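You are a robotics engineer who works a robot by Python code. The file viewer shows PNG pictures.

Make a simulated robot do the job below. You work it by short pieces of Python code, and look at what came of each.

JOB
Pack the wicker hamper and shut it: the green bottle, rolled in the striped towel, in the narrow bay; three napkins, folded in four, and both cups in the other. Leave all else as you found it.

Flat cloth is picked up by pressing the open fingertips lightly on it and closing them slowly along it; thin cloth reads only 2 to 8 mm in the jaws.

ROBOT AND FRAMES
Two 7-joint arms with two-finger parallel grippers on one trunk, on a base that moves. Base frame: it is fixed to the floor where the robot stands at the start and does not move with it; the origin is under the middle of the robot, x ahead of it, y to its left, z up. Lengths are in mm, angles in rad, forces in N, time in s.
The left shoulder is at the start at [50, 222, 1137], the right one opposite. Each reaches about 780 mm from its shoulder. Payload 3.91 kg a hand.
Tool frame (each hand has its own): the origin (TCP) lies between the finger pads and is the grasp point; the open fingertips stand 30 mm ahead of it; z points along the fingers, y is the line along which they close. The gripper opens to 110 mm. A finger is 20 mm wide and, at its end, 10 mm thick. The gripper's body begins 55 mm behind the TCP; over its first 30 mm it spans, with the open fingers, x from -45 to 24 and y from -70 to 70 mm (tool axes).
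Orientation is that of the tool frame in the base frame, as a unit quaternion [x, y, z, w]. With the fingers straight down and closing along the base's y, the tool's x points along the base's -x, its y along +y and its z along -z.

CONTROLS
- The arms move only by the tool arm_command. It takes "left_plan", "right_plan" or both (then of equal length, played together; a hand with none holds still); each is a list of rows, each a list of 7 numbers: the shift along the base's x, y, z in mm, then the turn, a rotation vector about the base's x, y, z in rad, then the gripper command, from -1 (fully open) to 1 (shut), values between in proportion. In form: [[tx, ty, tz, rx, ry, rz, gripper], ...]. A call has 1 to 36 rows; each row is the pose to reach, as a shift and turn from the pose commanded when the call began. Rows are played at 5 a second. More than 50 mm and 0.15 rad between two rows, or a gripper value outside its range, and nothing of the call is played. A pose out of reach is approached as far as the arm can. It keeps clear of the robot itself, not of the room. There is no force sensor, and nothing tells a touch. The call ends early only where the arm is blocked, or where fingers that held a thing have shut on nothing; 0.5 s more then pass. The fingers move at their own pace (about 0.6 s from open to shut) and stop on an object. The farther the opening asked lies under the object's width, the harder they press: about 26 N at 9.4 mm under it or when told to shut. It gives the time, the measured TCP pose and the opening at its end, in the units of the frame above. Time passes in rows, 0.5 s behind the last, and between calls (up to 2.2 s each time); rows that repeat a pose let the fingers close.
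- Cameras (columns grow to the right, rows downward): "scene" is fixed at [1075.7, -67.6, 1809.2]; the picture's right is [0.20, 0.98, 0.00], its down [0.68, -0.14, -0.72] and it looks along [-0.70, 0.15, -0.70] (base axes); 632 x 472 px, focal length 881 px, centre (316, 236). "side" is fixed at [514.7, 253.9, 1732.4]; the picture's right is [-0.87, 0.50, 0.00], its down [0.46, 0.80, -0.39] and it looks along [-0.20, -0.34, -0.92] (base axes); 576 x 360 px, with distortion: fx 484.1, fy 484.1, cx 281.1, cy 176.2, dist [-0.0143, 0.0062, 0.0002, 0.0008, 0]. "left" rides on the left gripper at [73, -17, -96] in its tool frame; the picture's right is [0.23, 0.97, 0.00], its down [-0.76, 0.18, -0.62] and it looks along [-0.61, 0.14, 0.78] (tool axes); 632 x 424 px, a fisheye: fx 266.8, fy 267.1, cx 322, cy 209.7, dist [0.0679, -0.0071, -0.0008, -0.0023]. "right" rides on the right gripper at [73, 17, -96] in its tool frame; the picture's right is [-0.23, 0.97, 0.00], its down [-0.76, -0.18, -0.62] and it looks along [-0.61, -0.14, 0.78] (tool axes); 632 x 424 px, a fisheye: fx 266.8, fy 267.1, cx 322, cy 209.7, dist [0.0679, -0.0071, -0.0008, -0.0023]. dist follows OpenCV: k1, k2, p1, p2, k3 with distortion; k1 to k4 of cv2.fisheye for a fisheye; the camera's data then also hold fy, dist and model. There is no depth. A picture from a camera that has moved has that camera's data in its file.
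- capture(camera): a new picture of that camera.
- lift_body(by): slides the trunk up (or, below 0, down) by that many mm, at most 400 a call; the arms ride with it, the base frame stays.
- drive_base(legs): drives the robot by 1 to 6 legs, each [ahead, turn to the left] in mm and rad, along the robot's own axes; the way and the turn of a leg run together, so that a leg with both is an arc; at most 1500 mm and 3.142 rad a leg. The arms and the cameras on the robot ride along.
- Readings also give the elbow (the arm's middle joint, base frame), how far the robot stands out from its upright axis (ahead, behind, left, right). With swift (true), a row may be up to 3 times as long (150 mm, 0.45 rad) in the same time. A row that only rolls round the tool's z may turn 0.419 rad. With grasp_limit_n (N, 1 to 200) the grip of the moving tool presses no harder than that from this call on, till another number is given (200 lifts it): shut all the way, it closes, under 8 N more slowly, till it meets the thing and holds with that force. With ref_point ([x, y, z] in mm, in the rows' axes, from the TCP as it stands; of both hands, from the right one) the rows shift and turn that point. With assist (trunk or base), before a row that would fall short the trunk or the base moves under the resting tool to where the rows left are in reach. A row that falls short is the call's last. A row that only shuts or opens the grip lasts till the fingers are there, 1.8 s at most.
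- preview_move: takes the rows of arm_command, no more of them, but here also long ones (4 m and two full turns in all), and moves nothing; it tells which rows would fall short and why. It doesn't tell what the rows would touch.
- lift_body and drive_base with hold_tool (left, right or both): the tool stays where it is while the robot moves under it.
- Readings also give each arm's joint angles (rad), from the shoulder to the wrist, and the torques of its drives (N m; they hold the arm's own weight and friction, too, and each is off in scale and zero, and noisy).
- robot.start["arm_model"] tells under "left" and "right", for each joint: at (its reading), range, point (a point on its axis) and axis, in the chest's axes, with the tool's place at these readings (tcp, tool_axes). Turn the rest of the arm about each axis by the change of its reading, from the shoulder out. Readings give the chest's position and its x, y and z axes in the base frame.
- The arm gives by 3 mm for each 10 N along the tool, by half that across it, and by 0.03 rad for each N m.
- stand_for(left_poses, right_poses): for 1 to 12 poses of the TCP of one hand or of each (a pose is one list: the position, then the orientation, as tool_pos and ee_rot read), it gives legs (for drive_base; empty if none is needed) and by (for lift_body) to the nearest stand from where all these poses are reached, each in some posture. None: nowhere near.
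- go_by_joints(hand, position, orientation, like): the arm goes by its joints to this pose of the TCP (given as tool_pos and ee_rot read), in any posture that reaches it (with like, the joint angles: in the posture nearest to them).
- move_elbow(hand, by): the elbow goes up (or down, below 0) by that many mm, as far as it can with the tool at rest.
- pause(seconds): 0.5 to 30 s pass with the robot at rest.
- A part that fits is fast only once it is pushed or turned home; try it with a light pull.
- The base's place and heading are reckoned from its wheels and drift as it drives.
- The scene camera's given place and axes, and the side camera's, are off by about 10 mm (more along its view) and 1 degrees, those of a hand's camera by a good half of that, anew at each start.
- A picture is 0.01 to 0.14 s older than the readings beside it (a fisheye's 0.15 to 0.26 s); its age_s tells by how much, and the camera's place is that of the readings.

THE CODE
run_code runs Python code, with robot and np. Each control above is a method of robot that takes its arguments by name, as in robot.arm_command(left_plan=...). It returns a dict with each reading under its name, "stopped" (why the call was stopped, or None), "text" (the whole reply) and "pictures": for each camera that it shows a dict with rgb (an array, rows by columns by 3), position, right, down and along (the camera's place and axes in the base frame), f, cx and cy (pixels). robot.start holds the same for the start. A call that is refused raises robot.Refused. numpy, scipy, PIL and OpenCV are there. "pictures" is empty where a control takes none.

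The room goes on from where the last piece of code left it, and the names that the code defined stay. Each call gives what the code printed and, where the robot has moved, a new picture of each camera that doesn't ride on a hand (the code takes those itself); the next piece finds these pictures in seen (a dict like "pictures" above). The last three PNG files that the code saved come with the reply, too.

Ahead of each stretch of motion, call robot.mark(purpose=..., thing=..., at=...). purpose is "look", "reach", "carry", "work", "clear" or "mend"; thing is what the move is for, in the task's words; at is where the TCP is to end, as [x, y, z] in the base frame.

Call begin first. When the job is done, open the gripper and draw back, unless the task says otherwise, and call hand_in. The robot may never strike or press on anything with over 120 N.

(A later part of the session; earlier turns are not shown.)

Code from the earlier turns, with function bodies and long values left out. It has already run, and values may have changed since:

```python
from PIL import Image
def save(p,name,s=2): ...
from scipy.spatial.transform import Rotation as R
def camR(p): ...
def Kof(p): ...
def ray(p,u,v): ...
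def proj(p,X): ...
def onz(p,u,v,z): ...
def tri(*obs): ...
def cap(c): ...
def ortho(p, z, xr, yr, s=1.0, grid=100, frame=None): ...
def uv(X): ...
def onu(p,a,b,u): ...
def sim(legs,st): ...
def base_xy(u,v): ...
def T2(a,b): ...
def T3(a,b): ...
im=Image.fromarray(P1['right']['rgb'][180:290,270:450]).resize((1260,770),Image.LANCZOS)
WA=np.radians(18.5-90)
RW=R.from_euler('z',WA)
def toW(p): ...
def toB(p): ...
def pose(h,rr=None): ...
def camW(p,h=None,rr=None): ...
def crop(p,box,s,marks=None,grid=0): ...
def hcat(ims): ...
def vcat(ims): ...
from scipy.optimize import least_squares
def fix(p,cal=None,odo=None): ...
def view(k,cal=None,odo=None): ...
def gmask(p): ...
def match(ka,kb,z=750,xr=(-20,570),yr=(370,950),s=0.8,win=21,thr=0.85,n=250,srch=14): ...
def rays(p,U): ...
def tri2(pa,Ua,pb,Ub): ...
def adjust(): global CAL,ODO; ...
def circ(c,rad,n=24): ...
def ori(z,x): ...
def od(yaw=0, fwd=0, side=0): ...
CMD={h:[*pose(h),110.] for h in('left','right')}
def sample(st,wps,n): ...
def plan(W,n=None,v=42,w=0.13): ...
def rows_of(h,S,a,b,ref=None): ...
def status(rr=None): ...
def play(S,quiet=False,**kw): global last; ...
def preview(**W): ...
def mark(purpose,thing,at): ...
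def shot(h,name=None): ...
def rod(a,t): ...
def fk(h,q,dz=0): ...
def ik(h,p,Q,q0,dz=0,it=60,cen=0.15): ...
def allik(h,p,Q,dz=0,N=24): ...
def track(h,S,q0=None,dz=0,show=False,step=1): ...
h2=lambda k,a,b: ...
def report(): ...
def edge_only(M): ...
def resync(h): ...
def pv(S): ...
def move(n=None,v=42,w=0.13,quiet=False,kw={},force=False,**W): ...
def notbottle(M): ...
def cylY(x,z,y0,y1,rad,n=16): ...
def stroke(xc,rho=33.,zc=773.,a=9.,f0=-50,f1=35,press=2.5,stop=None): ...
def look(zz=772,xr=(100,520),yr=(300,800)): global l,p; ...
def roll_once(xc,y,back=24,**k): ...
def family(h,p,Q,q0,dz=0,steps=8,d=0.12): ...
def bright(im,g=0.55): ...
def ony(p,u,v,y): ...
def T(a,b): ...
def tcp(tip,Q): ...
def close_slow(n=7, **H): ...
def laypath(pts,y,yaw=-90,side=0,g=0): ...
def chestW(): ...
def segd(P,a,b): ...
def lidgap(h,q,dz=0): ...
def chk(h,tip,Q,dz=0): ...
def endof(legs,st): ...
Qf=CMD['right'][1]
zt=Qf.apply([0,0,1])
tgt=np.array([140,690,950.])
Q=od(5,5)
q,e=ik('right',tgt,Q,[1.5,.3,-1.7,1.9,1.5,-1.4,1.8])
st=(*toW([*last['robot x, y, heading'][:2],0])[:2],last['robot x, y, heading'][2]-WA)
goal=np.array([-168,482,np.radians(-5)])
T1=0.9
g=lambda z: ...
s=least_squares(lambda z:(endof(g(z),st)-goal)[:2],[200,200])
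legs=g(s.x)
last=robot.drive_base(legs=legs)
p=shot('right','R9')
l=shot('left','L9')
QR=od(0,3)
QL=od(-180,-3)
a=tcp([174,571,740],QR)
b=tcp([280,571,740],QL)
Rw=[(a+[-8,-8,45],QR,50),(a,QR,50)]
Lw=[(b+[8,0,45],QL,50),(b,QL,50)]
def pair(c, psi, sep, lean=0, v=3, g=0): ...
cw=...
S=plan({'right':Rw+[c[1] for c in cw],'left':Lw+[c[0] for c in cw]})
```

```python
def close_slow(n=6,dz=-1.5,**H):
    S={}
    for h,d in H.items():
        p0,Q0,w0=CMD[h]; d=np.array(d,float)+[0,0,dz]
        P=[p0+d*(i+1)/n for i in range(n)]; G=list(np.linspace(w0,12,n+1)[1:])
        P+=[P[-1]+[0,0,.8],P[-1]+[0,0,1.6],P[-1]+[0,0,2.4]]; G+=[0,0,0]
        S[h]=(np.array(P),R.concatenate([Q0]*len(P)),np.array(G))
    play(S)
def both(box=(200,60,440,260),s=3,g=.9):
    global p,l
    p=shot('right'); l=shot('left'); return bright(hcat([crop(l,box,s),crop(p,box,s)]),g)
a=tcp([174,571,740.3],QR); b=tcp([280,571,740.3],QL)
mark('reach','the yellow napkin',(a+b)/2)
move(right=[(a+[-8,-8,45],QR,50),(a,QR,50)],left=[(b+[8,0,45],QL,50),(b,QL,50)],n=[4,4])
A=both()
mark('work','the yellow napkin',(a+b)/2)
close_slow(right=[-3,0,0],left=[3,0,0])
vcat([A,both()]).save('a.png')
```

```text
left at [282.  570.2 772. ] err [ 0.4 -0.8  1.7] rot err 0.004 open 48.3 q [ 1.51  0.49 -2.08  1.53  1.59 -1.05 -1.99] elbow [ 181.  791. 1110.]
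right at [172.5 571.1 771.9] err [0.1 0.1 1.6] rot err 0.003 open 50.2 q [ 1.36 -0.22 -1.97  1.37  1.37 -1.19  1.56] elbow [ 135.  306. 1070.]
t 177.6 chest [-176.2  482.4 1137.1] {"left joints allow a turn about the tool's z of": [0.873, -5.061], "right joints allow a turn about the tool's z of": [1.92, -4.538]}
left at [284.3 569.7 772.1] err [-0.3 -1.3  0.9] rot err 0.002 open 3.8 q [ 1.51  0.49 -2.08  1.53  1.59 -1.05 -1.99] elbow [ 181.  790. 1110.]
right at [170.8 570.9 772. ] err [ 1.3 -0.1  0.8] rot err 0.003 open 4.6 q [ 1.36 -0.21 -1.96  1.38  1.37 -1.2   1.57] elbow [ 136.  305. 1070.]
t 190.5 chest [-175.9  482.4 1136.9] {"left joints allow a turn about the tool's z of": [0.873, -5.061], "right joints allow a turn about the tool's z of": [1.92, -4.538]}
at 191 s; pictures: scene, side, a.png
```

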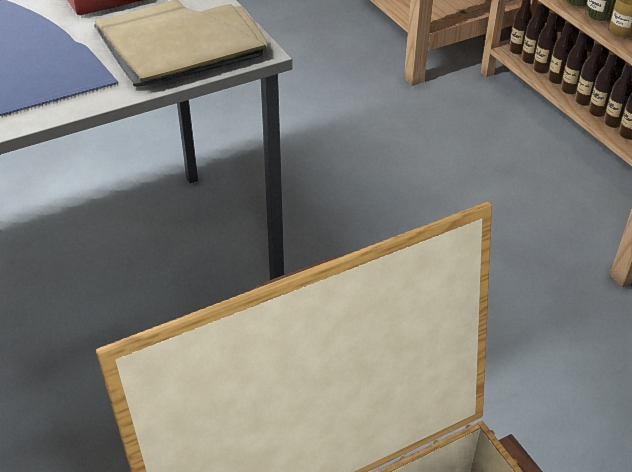

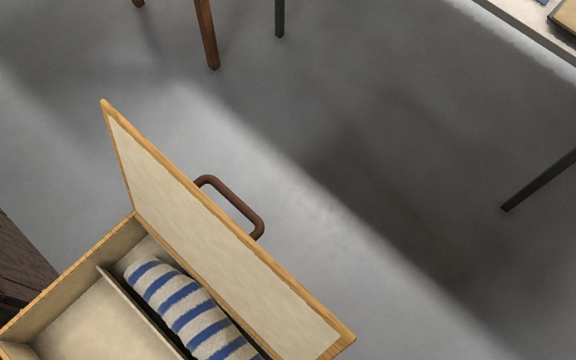

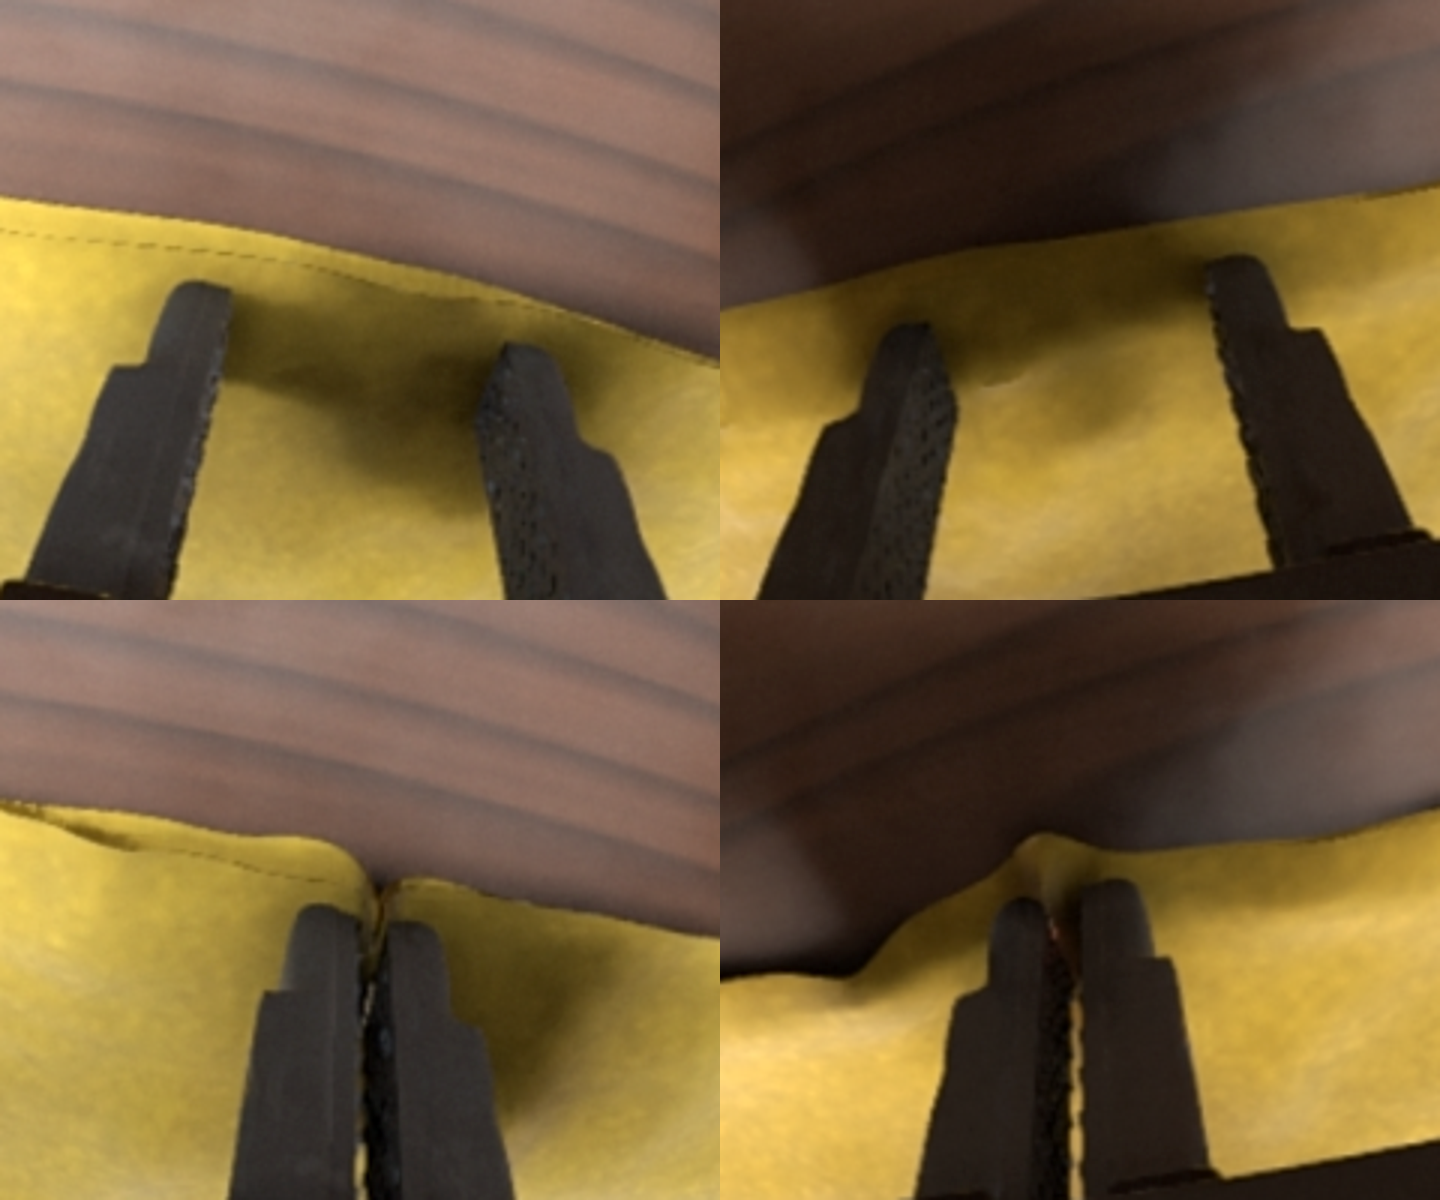

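```python
SEP=112
cw=[pair([227,571,870],0,SEP),pair([255,510,1015],20,SEP),pair([312,340,1022],70,SEP,5),pair([330,229,960],90,SEP,12)]
cw.insert(3,pair([328,240,1005],88,SEP,10))
mark('carry','the yellow napkin',[200,229,810])
move(right=[c[1] for c in cw],left=[c[0] for c in cw],n=[4,4,7,3,2])
print('lid gap',lidgap('right',last['right_joint angles']))
both((60,0,580,290),2,.75).save('a.png')
hcat([ortho(q,749,(60,540),(0,420),1.5,25) for q in(l,p)]).save('c.png')
```

```text
left at [324.4 286.5 989. ] err [ 0.6 -0.1 -0.3] rot err 0.003 open 3.8 q [ 1.87 -0.36 -2.03  0.77  2.01 -1.27 -0.42] elbow [ 146.  548. 1210.]
right at [324.5 171.1 989.2] err [ 0.7 -0.3 -0.1] rot err 0.001 open 1.9 q [ 1.6   0.85 -1.48  1.54  1.51 -1.47 -1.  ] elbow [  34.   22. 1144.]
t 195.3 chest [-175.6  482.5 1137.1] {"left joints allow a turn about the tool's z of": [2.618, -3.491], "right joints allow a turn about the tool's z of": [4.014, -1.92]}
lid gap 48.04960059566764
at 196 s; pictures: scene, side, c.png
```

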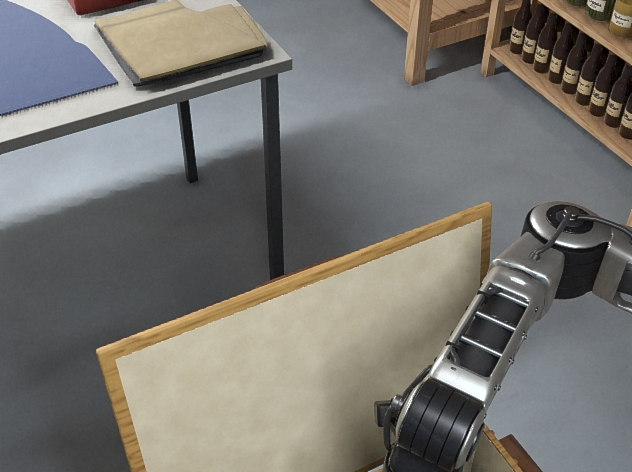

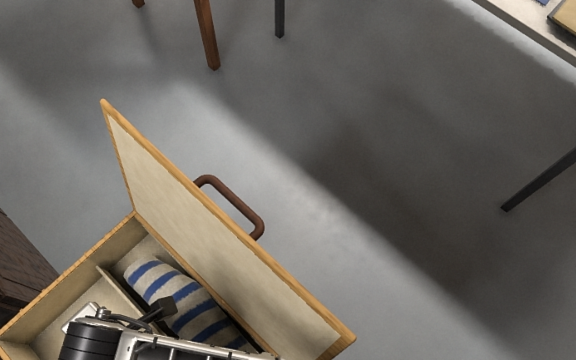

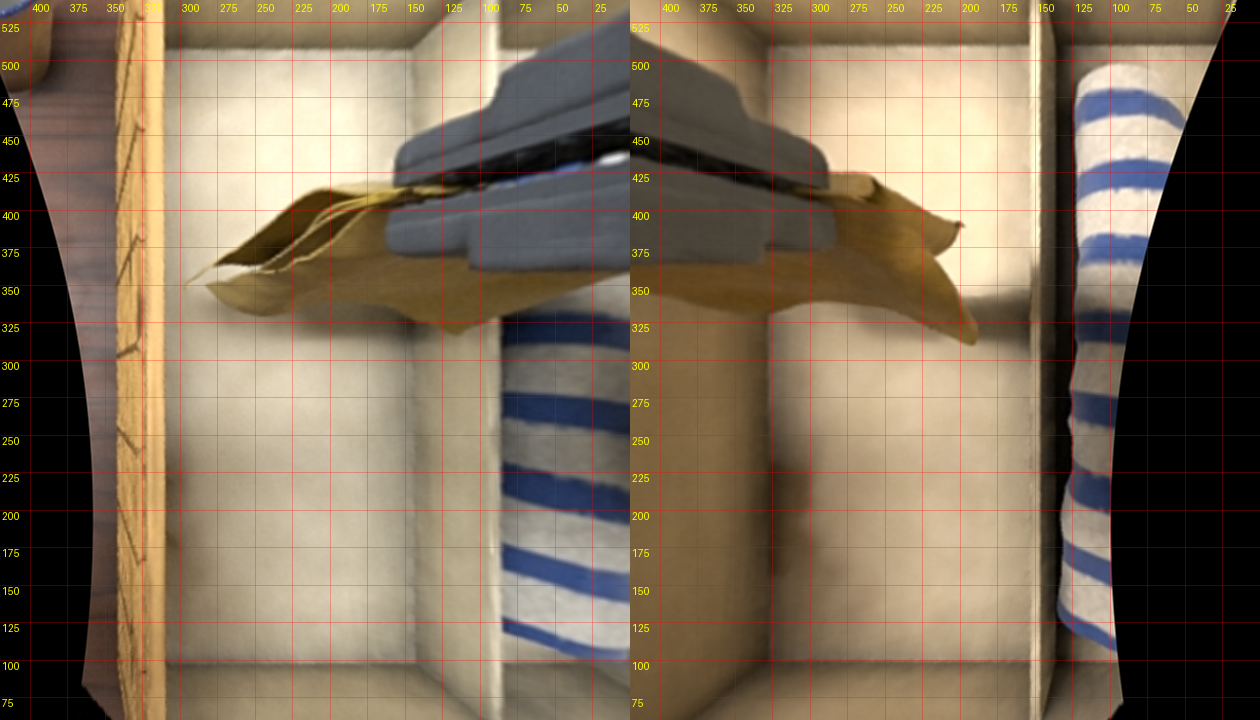

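```python
ok=False
for xs in(375,365,355,345,335):
    cw=[pair([xs,233,890],90,SEP,24),pair([xs-22,233,864],90,SEP,24),pair([275,233,815],90,SEP,23),pair([217,233,773],90,SEP,22)]
    S=plan({'right':[c[1] for c in cw],'left':[c[0] for c in cw]},[3,2,3,4]); t=pv(S); w,m,Qs=track('left',S); w2,m2,Qr=track('right',S)
    print(xs,t,w,m,m2,min(lidgap('right',q) for q in Qr))
    if 'every row' in t and w<1: ok=True; break
assert ok
play(S)
both((60,0,580,290),2,.75).save('a.png')
hcat([ortho(q,751,(90,440),(100,380),2.2,25) for q in(l,p)]).save('c.png')
```

```text
375 every row is in reach 0.0 0.04 0.47 40.20787448666046
left at [206.  291.1 801.2] err [0.2 0.5 0.4] rot err 0.006 open 3.8 q [ 1.42 -0.28 -1.98  1.31  1.11 -1.22  0.32] elbow [ 163.  566. 1088.]
right at [205.9 175.5 800.8] err [0.2 0.1 0. ] rot err 0.004 open 1.9 q [ 1.17  1.17 -1.68  2.04  0.88 -0.94 -0.59] elbow [ -58.  -22. 1082.]
t 199.3 chest [-175.6  482.5 1136.8] {"left joints allow a turn about the tool's z of": [3.316, -3.316], "right joints allow a turn about the tool's z of": [4.887, -2.793]}
at 199 s; pictures: scene, side, c.png
```

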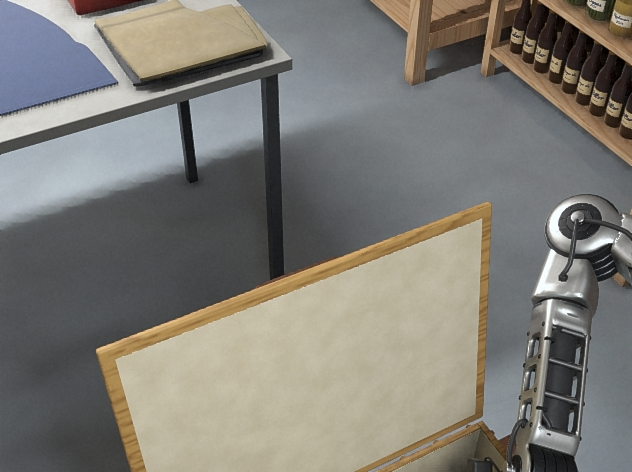

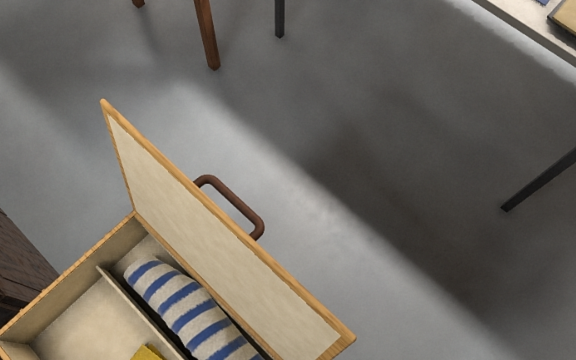

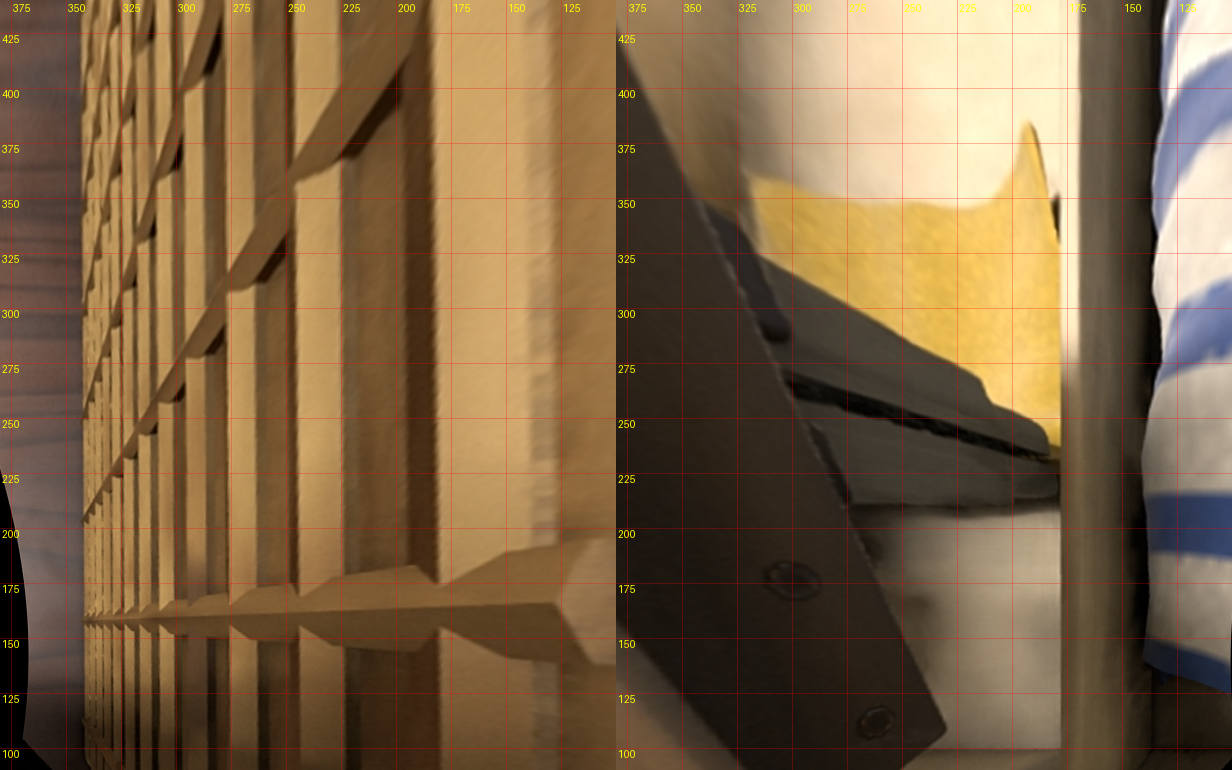

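```python
mark('clear','the yellow napkin',[240,260,920])
cw=[pair([215,233,774],90,SEP,22,g=20),pair([205,233,815],90,SEP,18,g=22),pair([235,245,905],90,SEP+30,5,g=22)]
move(right=[c[1] for c in cw],left=[c[0] for c in cw],n=[2,2,3])
both((100,0,560,290),2,.85).save('a.png')
hcat([ortho(q,752,(90,440),(100,380),2.2,25) for q in(l,p)]).save('c.png')
```

```text
left at [232.9 317.7 935.3] err [0.5 0.2 0.5] rot err 0.005 open 20.5 q [ 1.6  -0.1  -1.65  1.32  1.54 -1.44 -0.04] elbow [ 185.  614. 1144.]
right at [232.9 172.4 935.6] err [ 0.6 -0.   0.8] rot err 0.004 open 20.5 q [ 1.51  1.05 -1.53  1.87  1.52 -1.47 -0.87] elbow [ -15.   -9. 1127.]
t 201.4 chest [-175.6  482.4 1136.5] {"left joints allow a turn about the tool's z of": [2.967, -2.967], "right joints allow a turn about the tool's z of": [3.84, -2.094]}
at 201 s; pictures: scene, side, a.png, c.png
```

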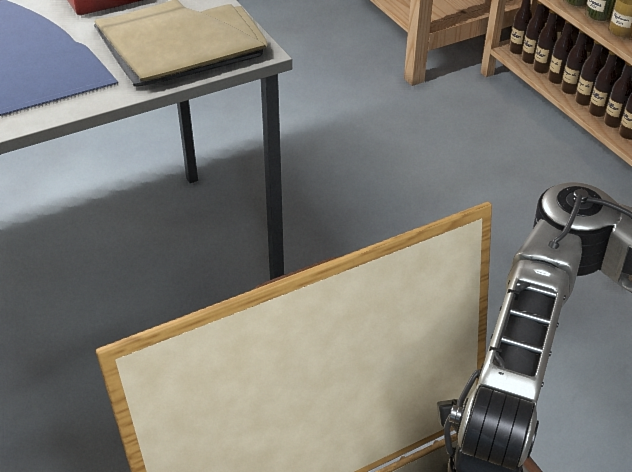

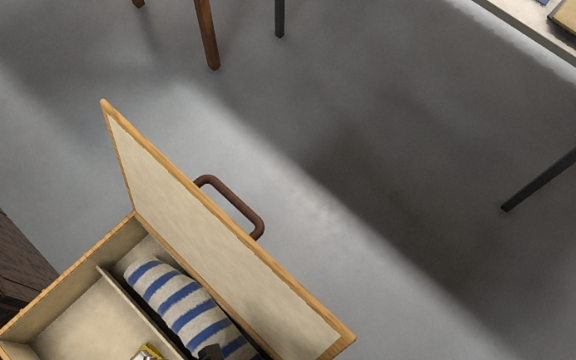

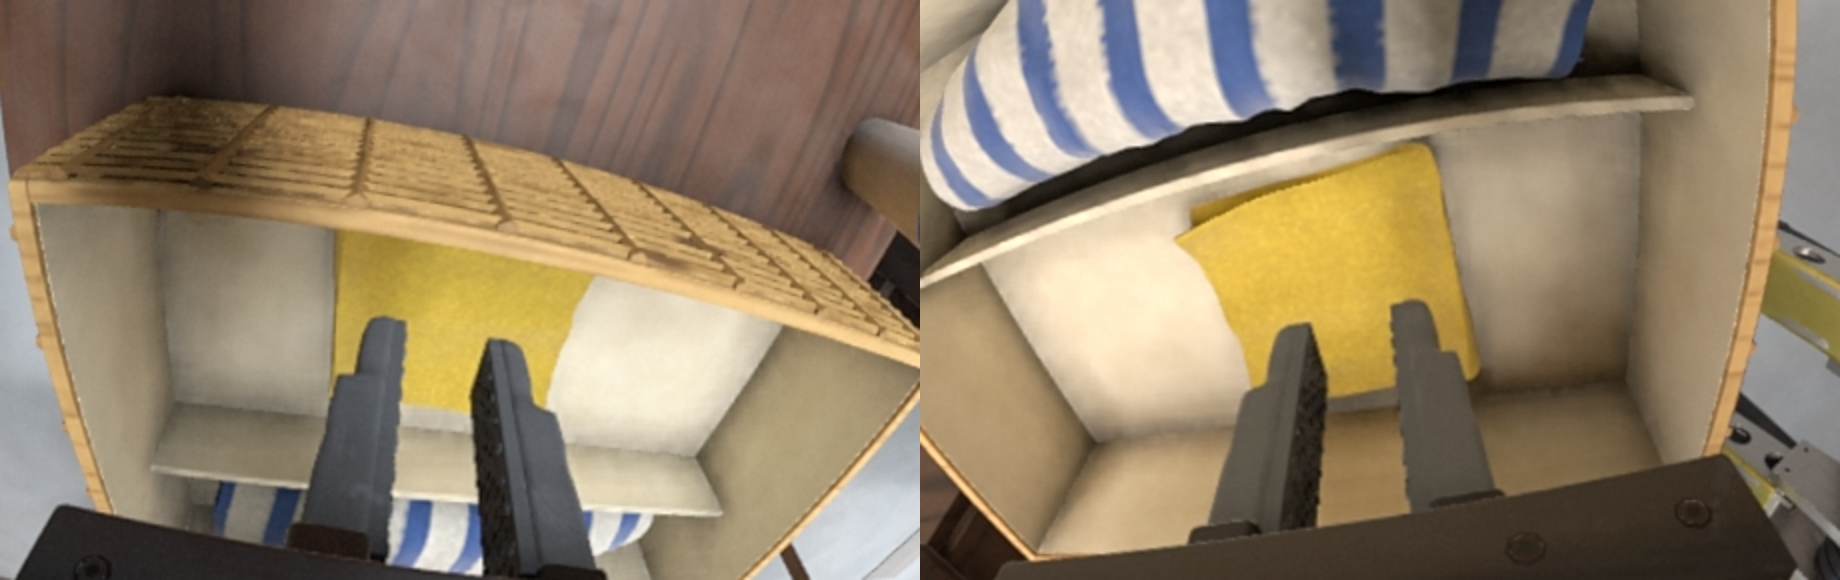

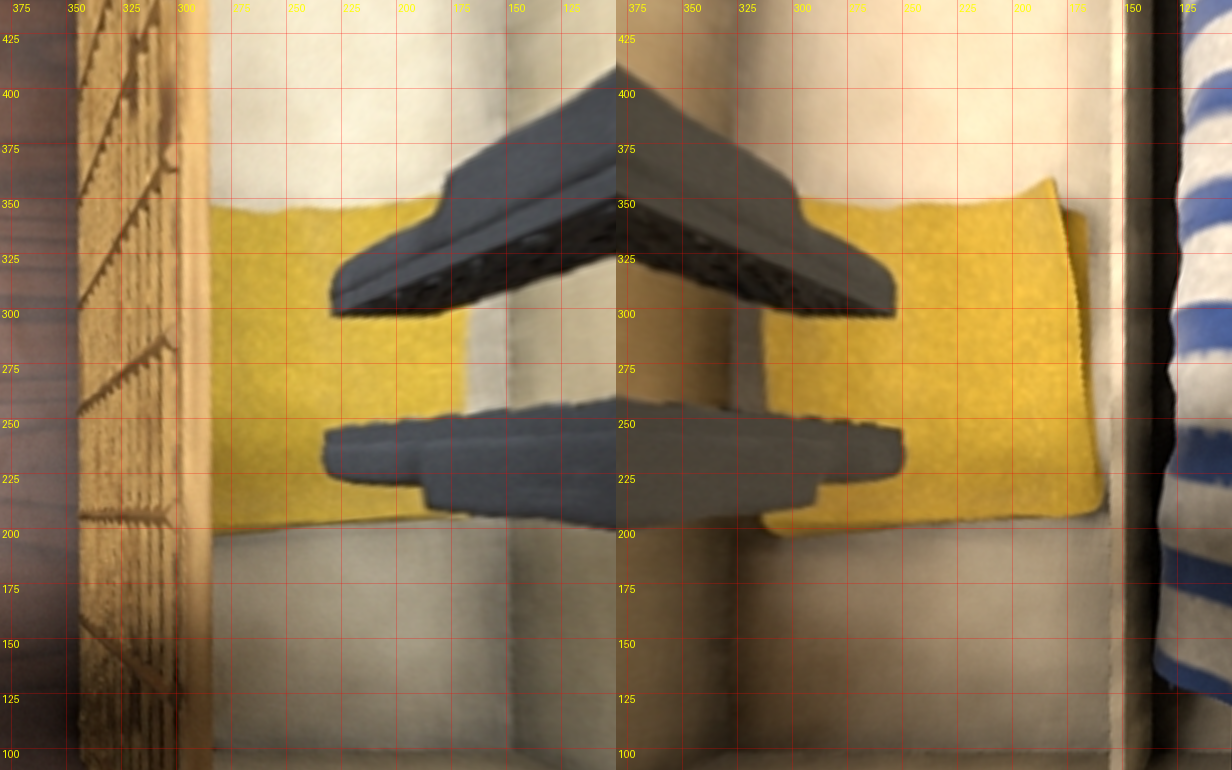

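```python
mark('reach','the green napkin',[398,771,769])
move(left=[([300,520,930],od(-90),0),([396,765,815],od(-90),0)],right=[([200,290,935],od(90),44),([160,440,925],od(90),44)])
both((100,0,560,290),2,.9).save('a.png')
hcat([ortho(l,742,(340,580),(700,960),3.5,10)]).save('c.png')
```

```text
left at [396.1 765.2 814.8] err [ 0.1  0.2 -0.2] rot err 0.007 open 0.0 q [ 1.35  0.78 -1.67  1.1   1.55 -1.26 -1.13] elbow [ 139.  867. 1091.]
right at [160.5 439.7 925.2] err [ 0.5 -0.3  0.2] rot err 0.005 open 43.7 q [ 1.47  0.31 -1.57  1.95  1.47 -1.58 -0.04] elbow [ 127.  153. 1114.]
t 204.7 chest [-175.6  482.4 1143.4] {"left joints allow a turn about the tool's z of": [1.745, -4.014], "right joints allow a turn about the tool's z of": [3.142, -2.967]}
at 205 s; pictures: scene, side, a.png, c.png
```

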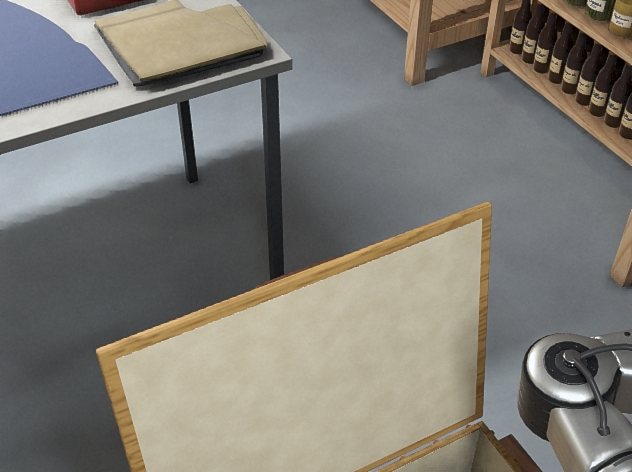

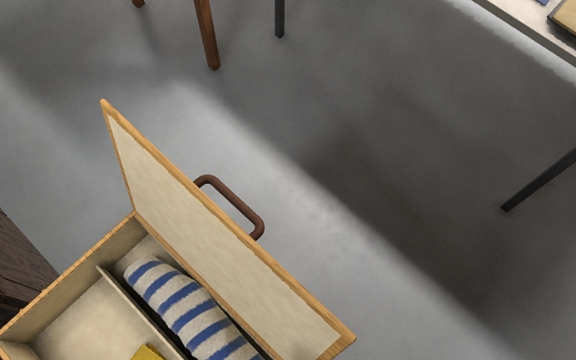

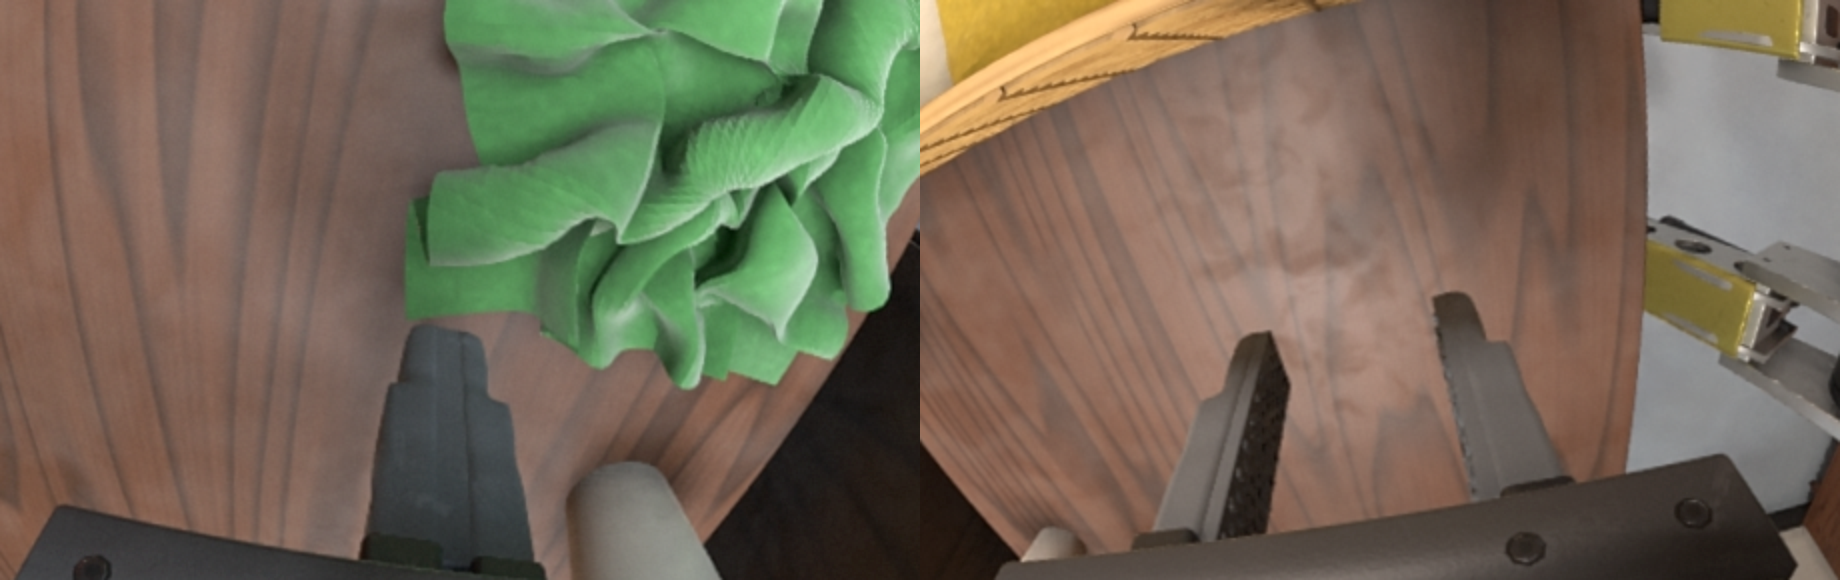

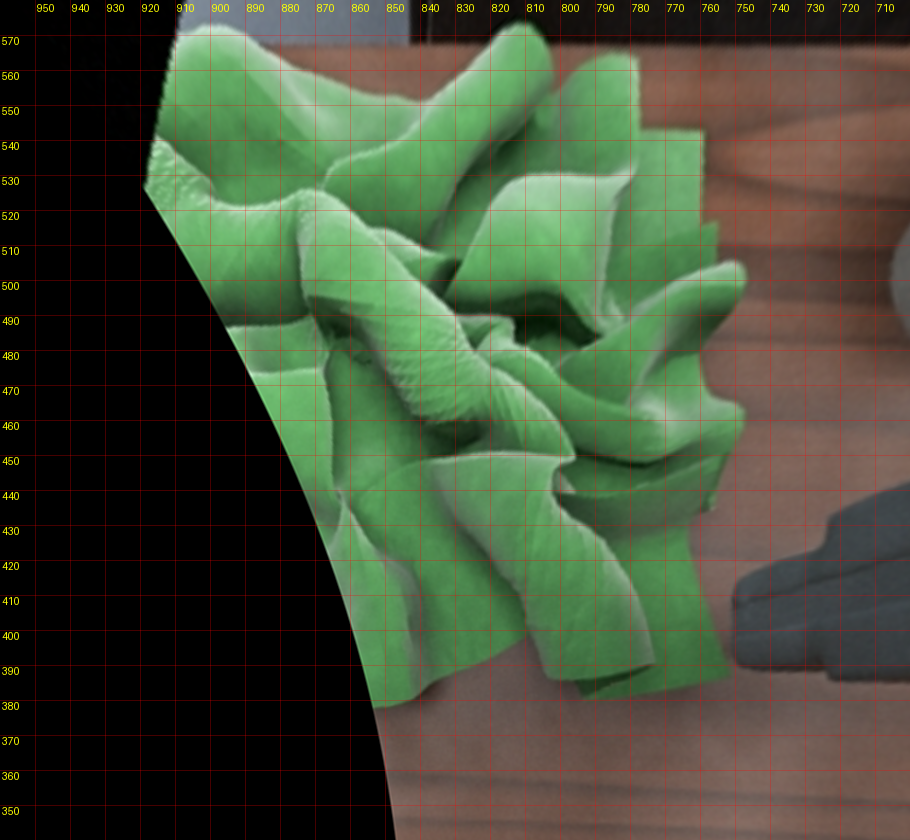

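```python
Q=od(-90)
move(left=[([399,765,768.8],Q,0)],n=[4],quiet=True); print(pose('left')[0])
mark('carry','the green napkin',[235,545,769])
move(left=[([375,733,768.8],Q,0),([235,545,768.8],Q,0)],right=[([158,430,925],od(90),44),([150,385,925],od(90),44)],n=[3,11])
A=both((100,0,560,290),2,.9)
A.save('a.png')
hcat([ortho(q,742,(180,520),(480,860),2.4,25) for q in(l,p)]).save('c.png')
```

```text
[399.664 765.229 771.   ]
left at [235.8 544.5 770.9] err [ 0.8 -0.5  2.1] rot err 0.005 open 0.0 q [ 1.24  0.55 -1.77  1.72  1.22 -1.26 -0.2 ] elbow [ 163.  807. 1055.]
right at [150.3 385.2 925.2] err [0.3 0.2 0.2] rot err 0.005 open 43.7 q [ 1.46  0.5  -1.56  2.09  1.47 -1.58 -0.1 ] elbow [ 101.  100. 1114.]
t 209.0 chest [-175.8  482.5 1142.9] {"left joints allow a turn about the tool's z of": [2.793, -4.014], "right joints allow a turn about the tool's z of": [3.142, -2.793]}
at 209 s; pictures: scene, side, a.png, c.png
```

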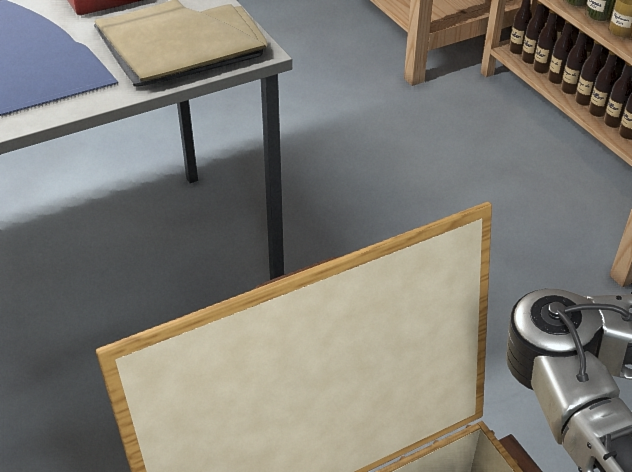

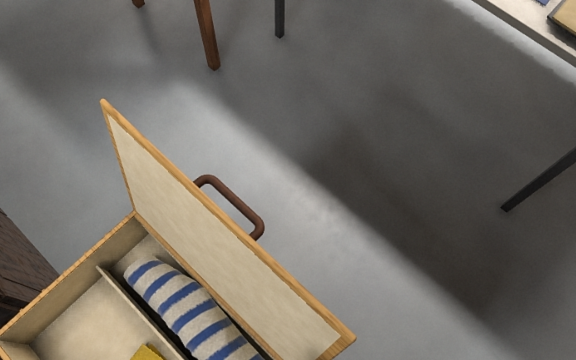

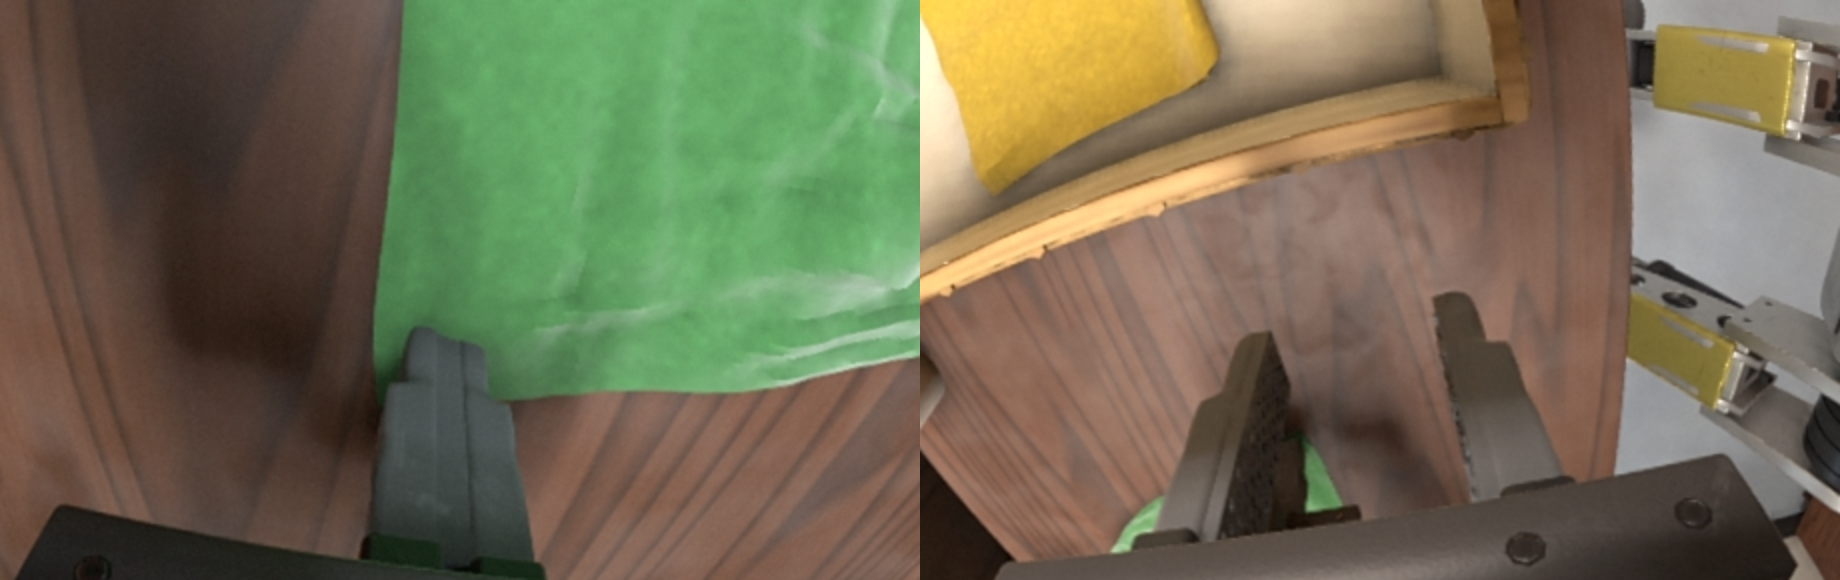

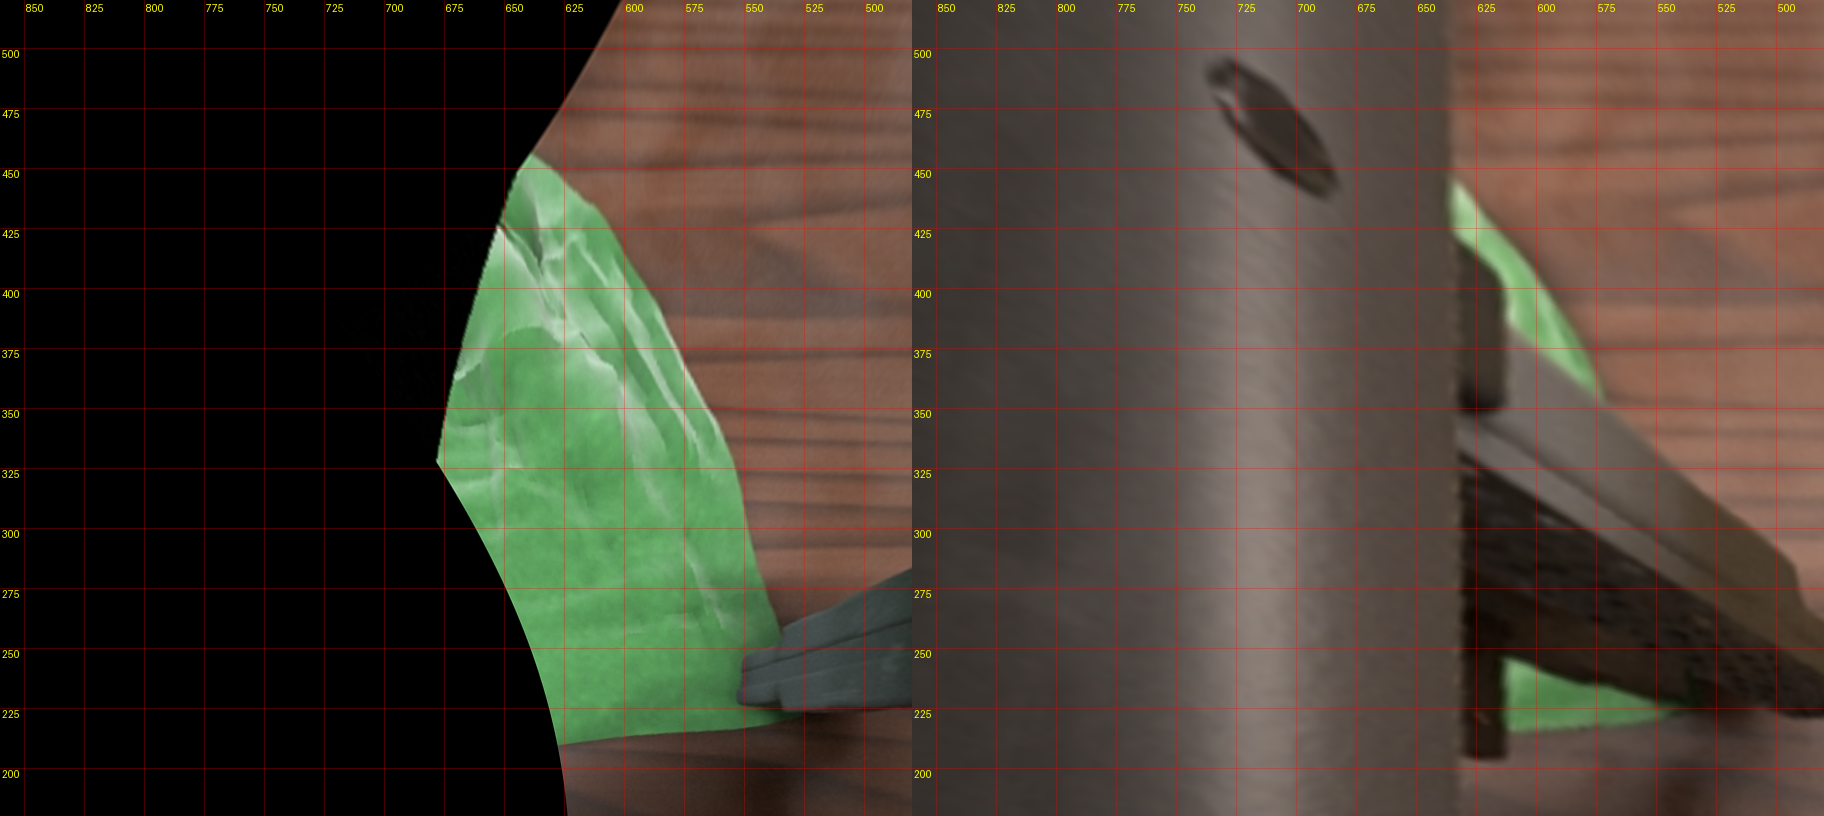

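```python
import inspect
status()
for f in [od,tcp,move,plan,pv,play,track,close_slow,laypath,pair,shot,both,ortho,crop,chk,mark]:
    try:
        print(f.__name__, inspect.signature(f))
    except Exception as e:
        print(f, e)
print(CMD['left'][0],CMD['left'][2],CMD['right'][0],CMD['right'][2])
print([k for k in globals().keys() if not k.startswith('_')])
```

```text
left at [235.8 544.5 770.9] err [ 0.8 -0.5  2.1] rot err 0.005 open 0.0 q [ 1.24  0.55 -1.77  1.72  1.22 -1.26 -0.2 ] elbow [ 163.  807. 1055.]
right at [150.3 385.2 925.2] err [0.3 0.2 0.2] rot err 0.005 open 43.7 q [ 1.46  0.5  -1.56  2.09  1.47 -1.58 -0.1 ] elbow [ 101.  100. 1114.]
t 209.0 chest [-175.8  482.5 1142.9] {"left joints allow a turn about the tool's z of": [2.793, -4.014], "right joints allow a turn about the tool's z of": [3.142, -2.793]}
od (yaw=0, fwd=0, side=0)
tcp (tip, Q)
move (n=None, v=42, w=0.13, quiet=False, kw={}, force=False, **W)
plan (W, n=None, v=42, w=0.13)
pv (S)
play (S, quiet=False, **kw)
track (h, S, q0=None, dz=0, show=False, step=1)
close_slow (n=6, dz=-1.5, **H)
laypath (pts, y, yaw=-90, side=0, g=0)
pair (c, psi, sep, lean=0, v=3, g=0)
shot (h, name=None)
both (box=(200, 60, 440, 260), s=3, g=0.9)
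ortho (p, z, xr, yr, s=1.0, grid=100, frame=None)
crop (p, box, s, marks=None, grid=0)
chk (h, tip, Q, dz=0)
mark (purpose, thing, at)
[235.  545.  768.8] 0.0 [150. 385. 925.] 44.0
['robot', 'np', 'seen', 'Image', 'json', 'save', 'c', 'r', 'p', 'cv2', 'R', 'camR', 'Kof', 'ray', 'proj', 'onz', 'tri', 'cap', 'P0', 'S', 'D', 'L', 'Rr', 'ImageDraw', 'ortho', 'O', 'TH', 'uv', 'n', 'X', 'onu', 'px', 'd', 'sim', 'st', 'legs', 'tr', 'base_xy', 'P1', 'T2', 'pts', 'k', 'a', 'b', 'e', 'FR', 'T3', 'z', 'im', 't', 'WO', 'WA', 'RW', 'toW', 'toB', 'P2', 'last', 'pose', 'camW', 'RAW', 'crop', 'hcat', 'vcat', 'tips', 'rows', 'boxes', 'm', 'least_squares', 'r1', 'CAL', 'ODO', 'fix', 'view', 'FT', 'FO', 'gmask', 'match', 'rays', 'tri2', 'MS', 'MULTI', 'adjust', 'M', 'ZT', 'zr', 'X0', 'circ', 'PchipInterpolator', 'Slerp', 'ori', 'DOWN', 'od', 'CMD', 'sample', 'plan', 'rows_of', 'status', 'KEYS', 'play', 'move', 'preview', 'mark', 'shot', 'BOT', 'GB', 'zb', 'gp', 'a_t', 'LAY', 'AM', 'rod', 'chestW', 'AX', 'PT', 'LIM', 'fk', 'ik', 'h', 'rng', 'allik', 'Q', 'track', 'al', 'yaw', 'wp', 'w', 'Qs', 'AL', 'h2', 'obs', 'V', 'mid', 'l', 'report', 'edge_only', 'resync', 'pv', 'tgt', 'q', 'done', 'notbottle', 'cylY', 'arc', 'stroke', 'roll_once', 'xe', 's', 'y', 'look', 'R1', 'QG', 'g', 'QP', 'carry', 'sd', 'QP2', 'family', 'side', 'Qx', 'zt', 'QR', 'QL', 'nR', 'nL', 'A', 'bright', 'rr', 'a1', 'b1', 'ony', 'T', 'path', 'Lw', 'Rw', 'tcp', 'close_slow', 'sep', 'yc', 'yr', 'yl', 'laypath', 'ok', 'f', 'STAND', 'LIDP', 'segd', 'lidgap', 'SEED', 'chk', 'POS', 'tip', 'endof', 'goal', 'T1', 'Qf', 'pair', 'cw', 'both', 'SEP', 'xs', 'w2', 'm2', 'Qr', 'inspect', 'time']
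at 209 s; pictures: none, as the robot has not moved
```

```python
mark('reach','green napkin',[270,790,920])
move(left=[([235,548,815],od(-90),0),([250,660,890],od(-90),30),([270,790,920],od(-90),44)])
l=shot('left'); p=shot('right')
save(hcat([l['rgb'],p['rgb']]),'a.png') if False else None
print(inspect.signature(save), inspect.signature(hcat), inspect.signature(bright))
```

```text
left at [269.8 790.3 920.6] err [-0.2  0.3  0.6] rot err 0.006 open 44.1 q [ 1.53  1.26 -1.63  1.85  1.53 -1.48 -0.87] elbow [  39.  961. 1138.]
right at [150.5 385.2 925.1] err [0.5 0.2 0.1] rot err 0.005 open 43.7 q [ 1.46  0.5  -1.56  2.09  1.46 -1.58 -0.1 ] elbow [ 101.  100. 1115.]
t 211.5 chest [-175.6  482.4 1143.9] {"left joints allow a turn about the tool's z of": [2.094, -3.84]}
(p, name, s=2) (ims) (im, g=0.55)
at 211 s; pictures: scene, side
```

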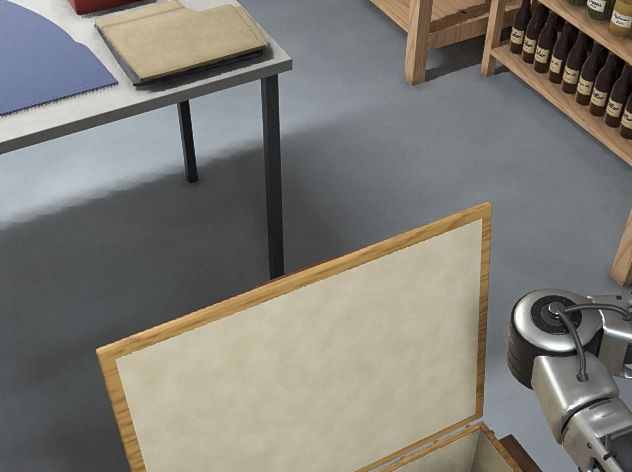

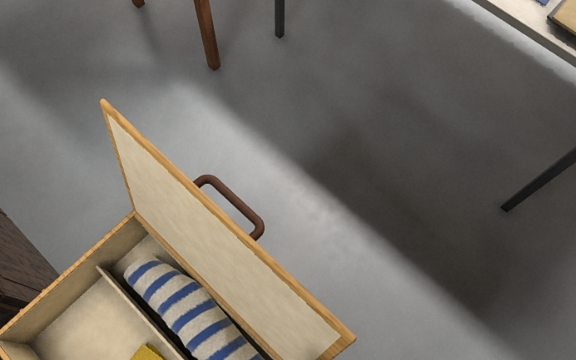

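```python
im=both((0,0,632,424),1.5,0.8); im.save('a.png')
o=ortho(l,742,(0,600),(400,980),1.6,50); print(type(o)); (o if hasattr(o,'save') else Image.fromarray(o)).save('b.png')
o=ortho(p,742,(0,600),(400,980),1.6,50); (o if hasattr(o,'save') else Image.fromarray(o)).save('c.png')
```

```text
Traceback (most recent call last):
  File "code79", line 1, in <module>
    im=both((0,0,632,424),1.5,0.8); im.save('a.png')
  File "code71", line 12, in both
    p=shot('right'); l=shot('left'); return bright(hcat([crop(l,box,s),crop(p,box,s)]),g)
                                                         ~~~~^^^^^^^^^
  File "code10", line 16, in crop
    im=Image.fromarray(p['rgb'][y0:y1,x0:x1].astype(np.uint8)).resize(((x1-x0)*s,(y1-y0)*s),Image.BICUBIC); d=ImageDraw.Draw(im,'RGBA')
TypeError: 'float' object cannot be interpreted as an integer
at 211 s; pictures: none, as the robot has not moved
```

```python
l=shot('left'); p=shot('right')
bright(crop(l,(0,0,632,424),2),0.8).save('a.png')
o=ortho(l,742,(0,600),(400,980),1.6,50); print(type(o)); (o if hasattr(o,'save') else Image.fromarray(o)).save('b.png')
bright(crop(p,(0,0,632,424),2),0.8).save('c.png')
```

```text
<class 'PIL.Image.Image'>
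at 211 s; pictures: a.png, b.png, c.png
```

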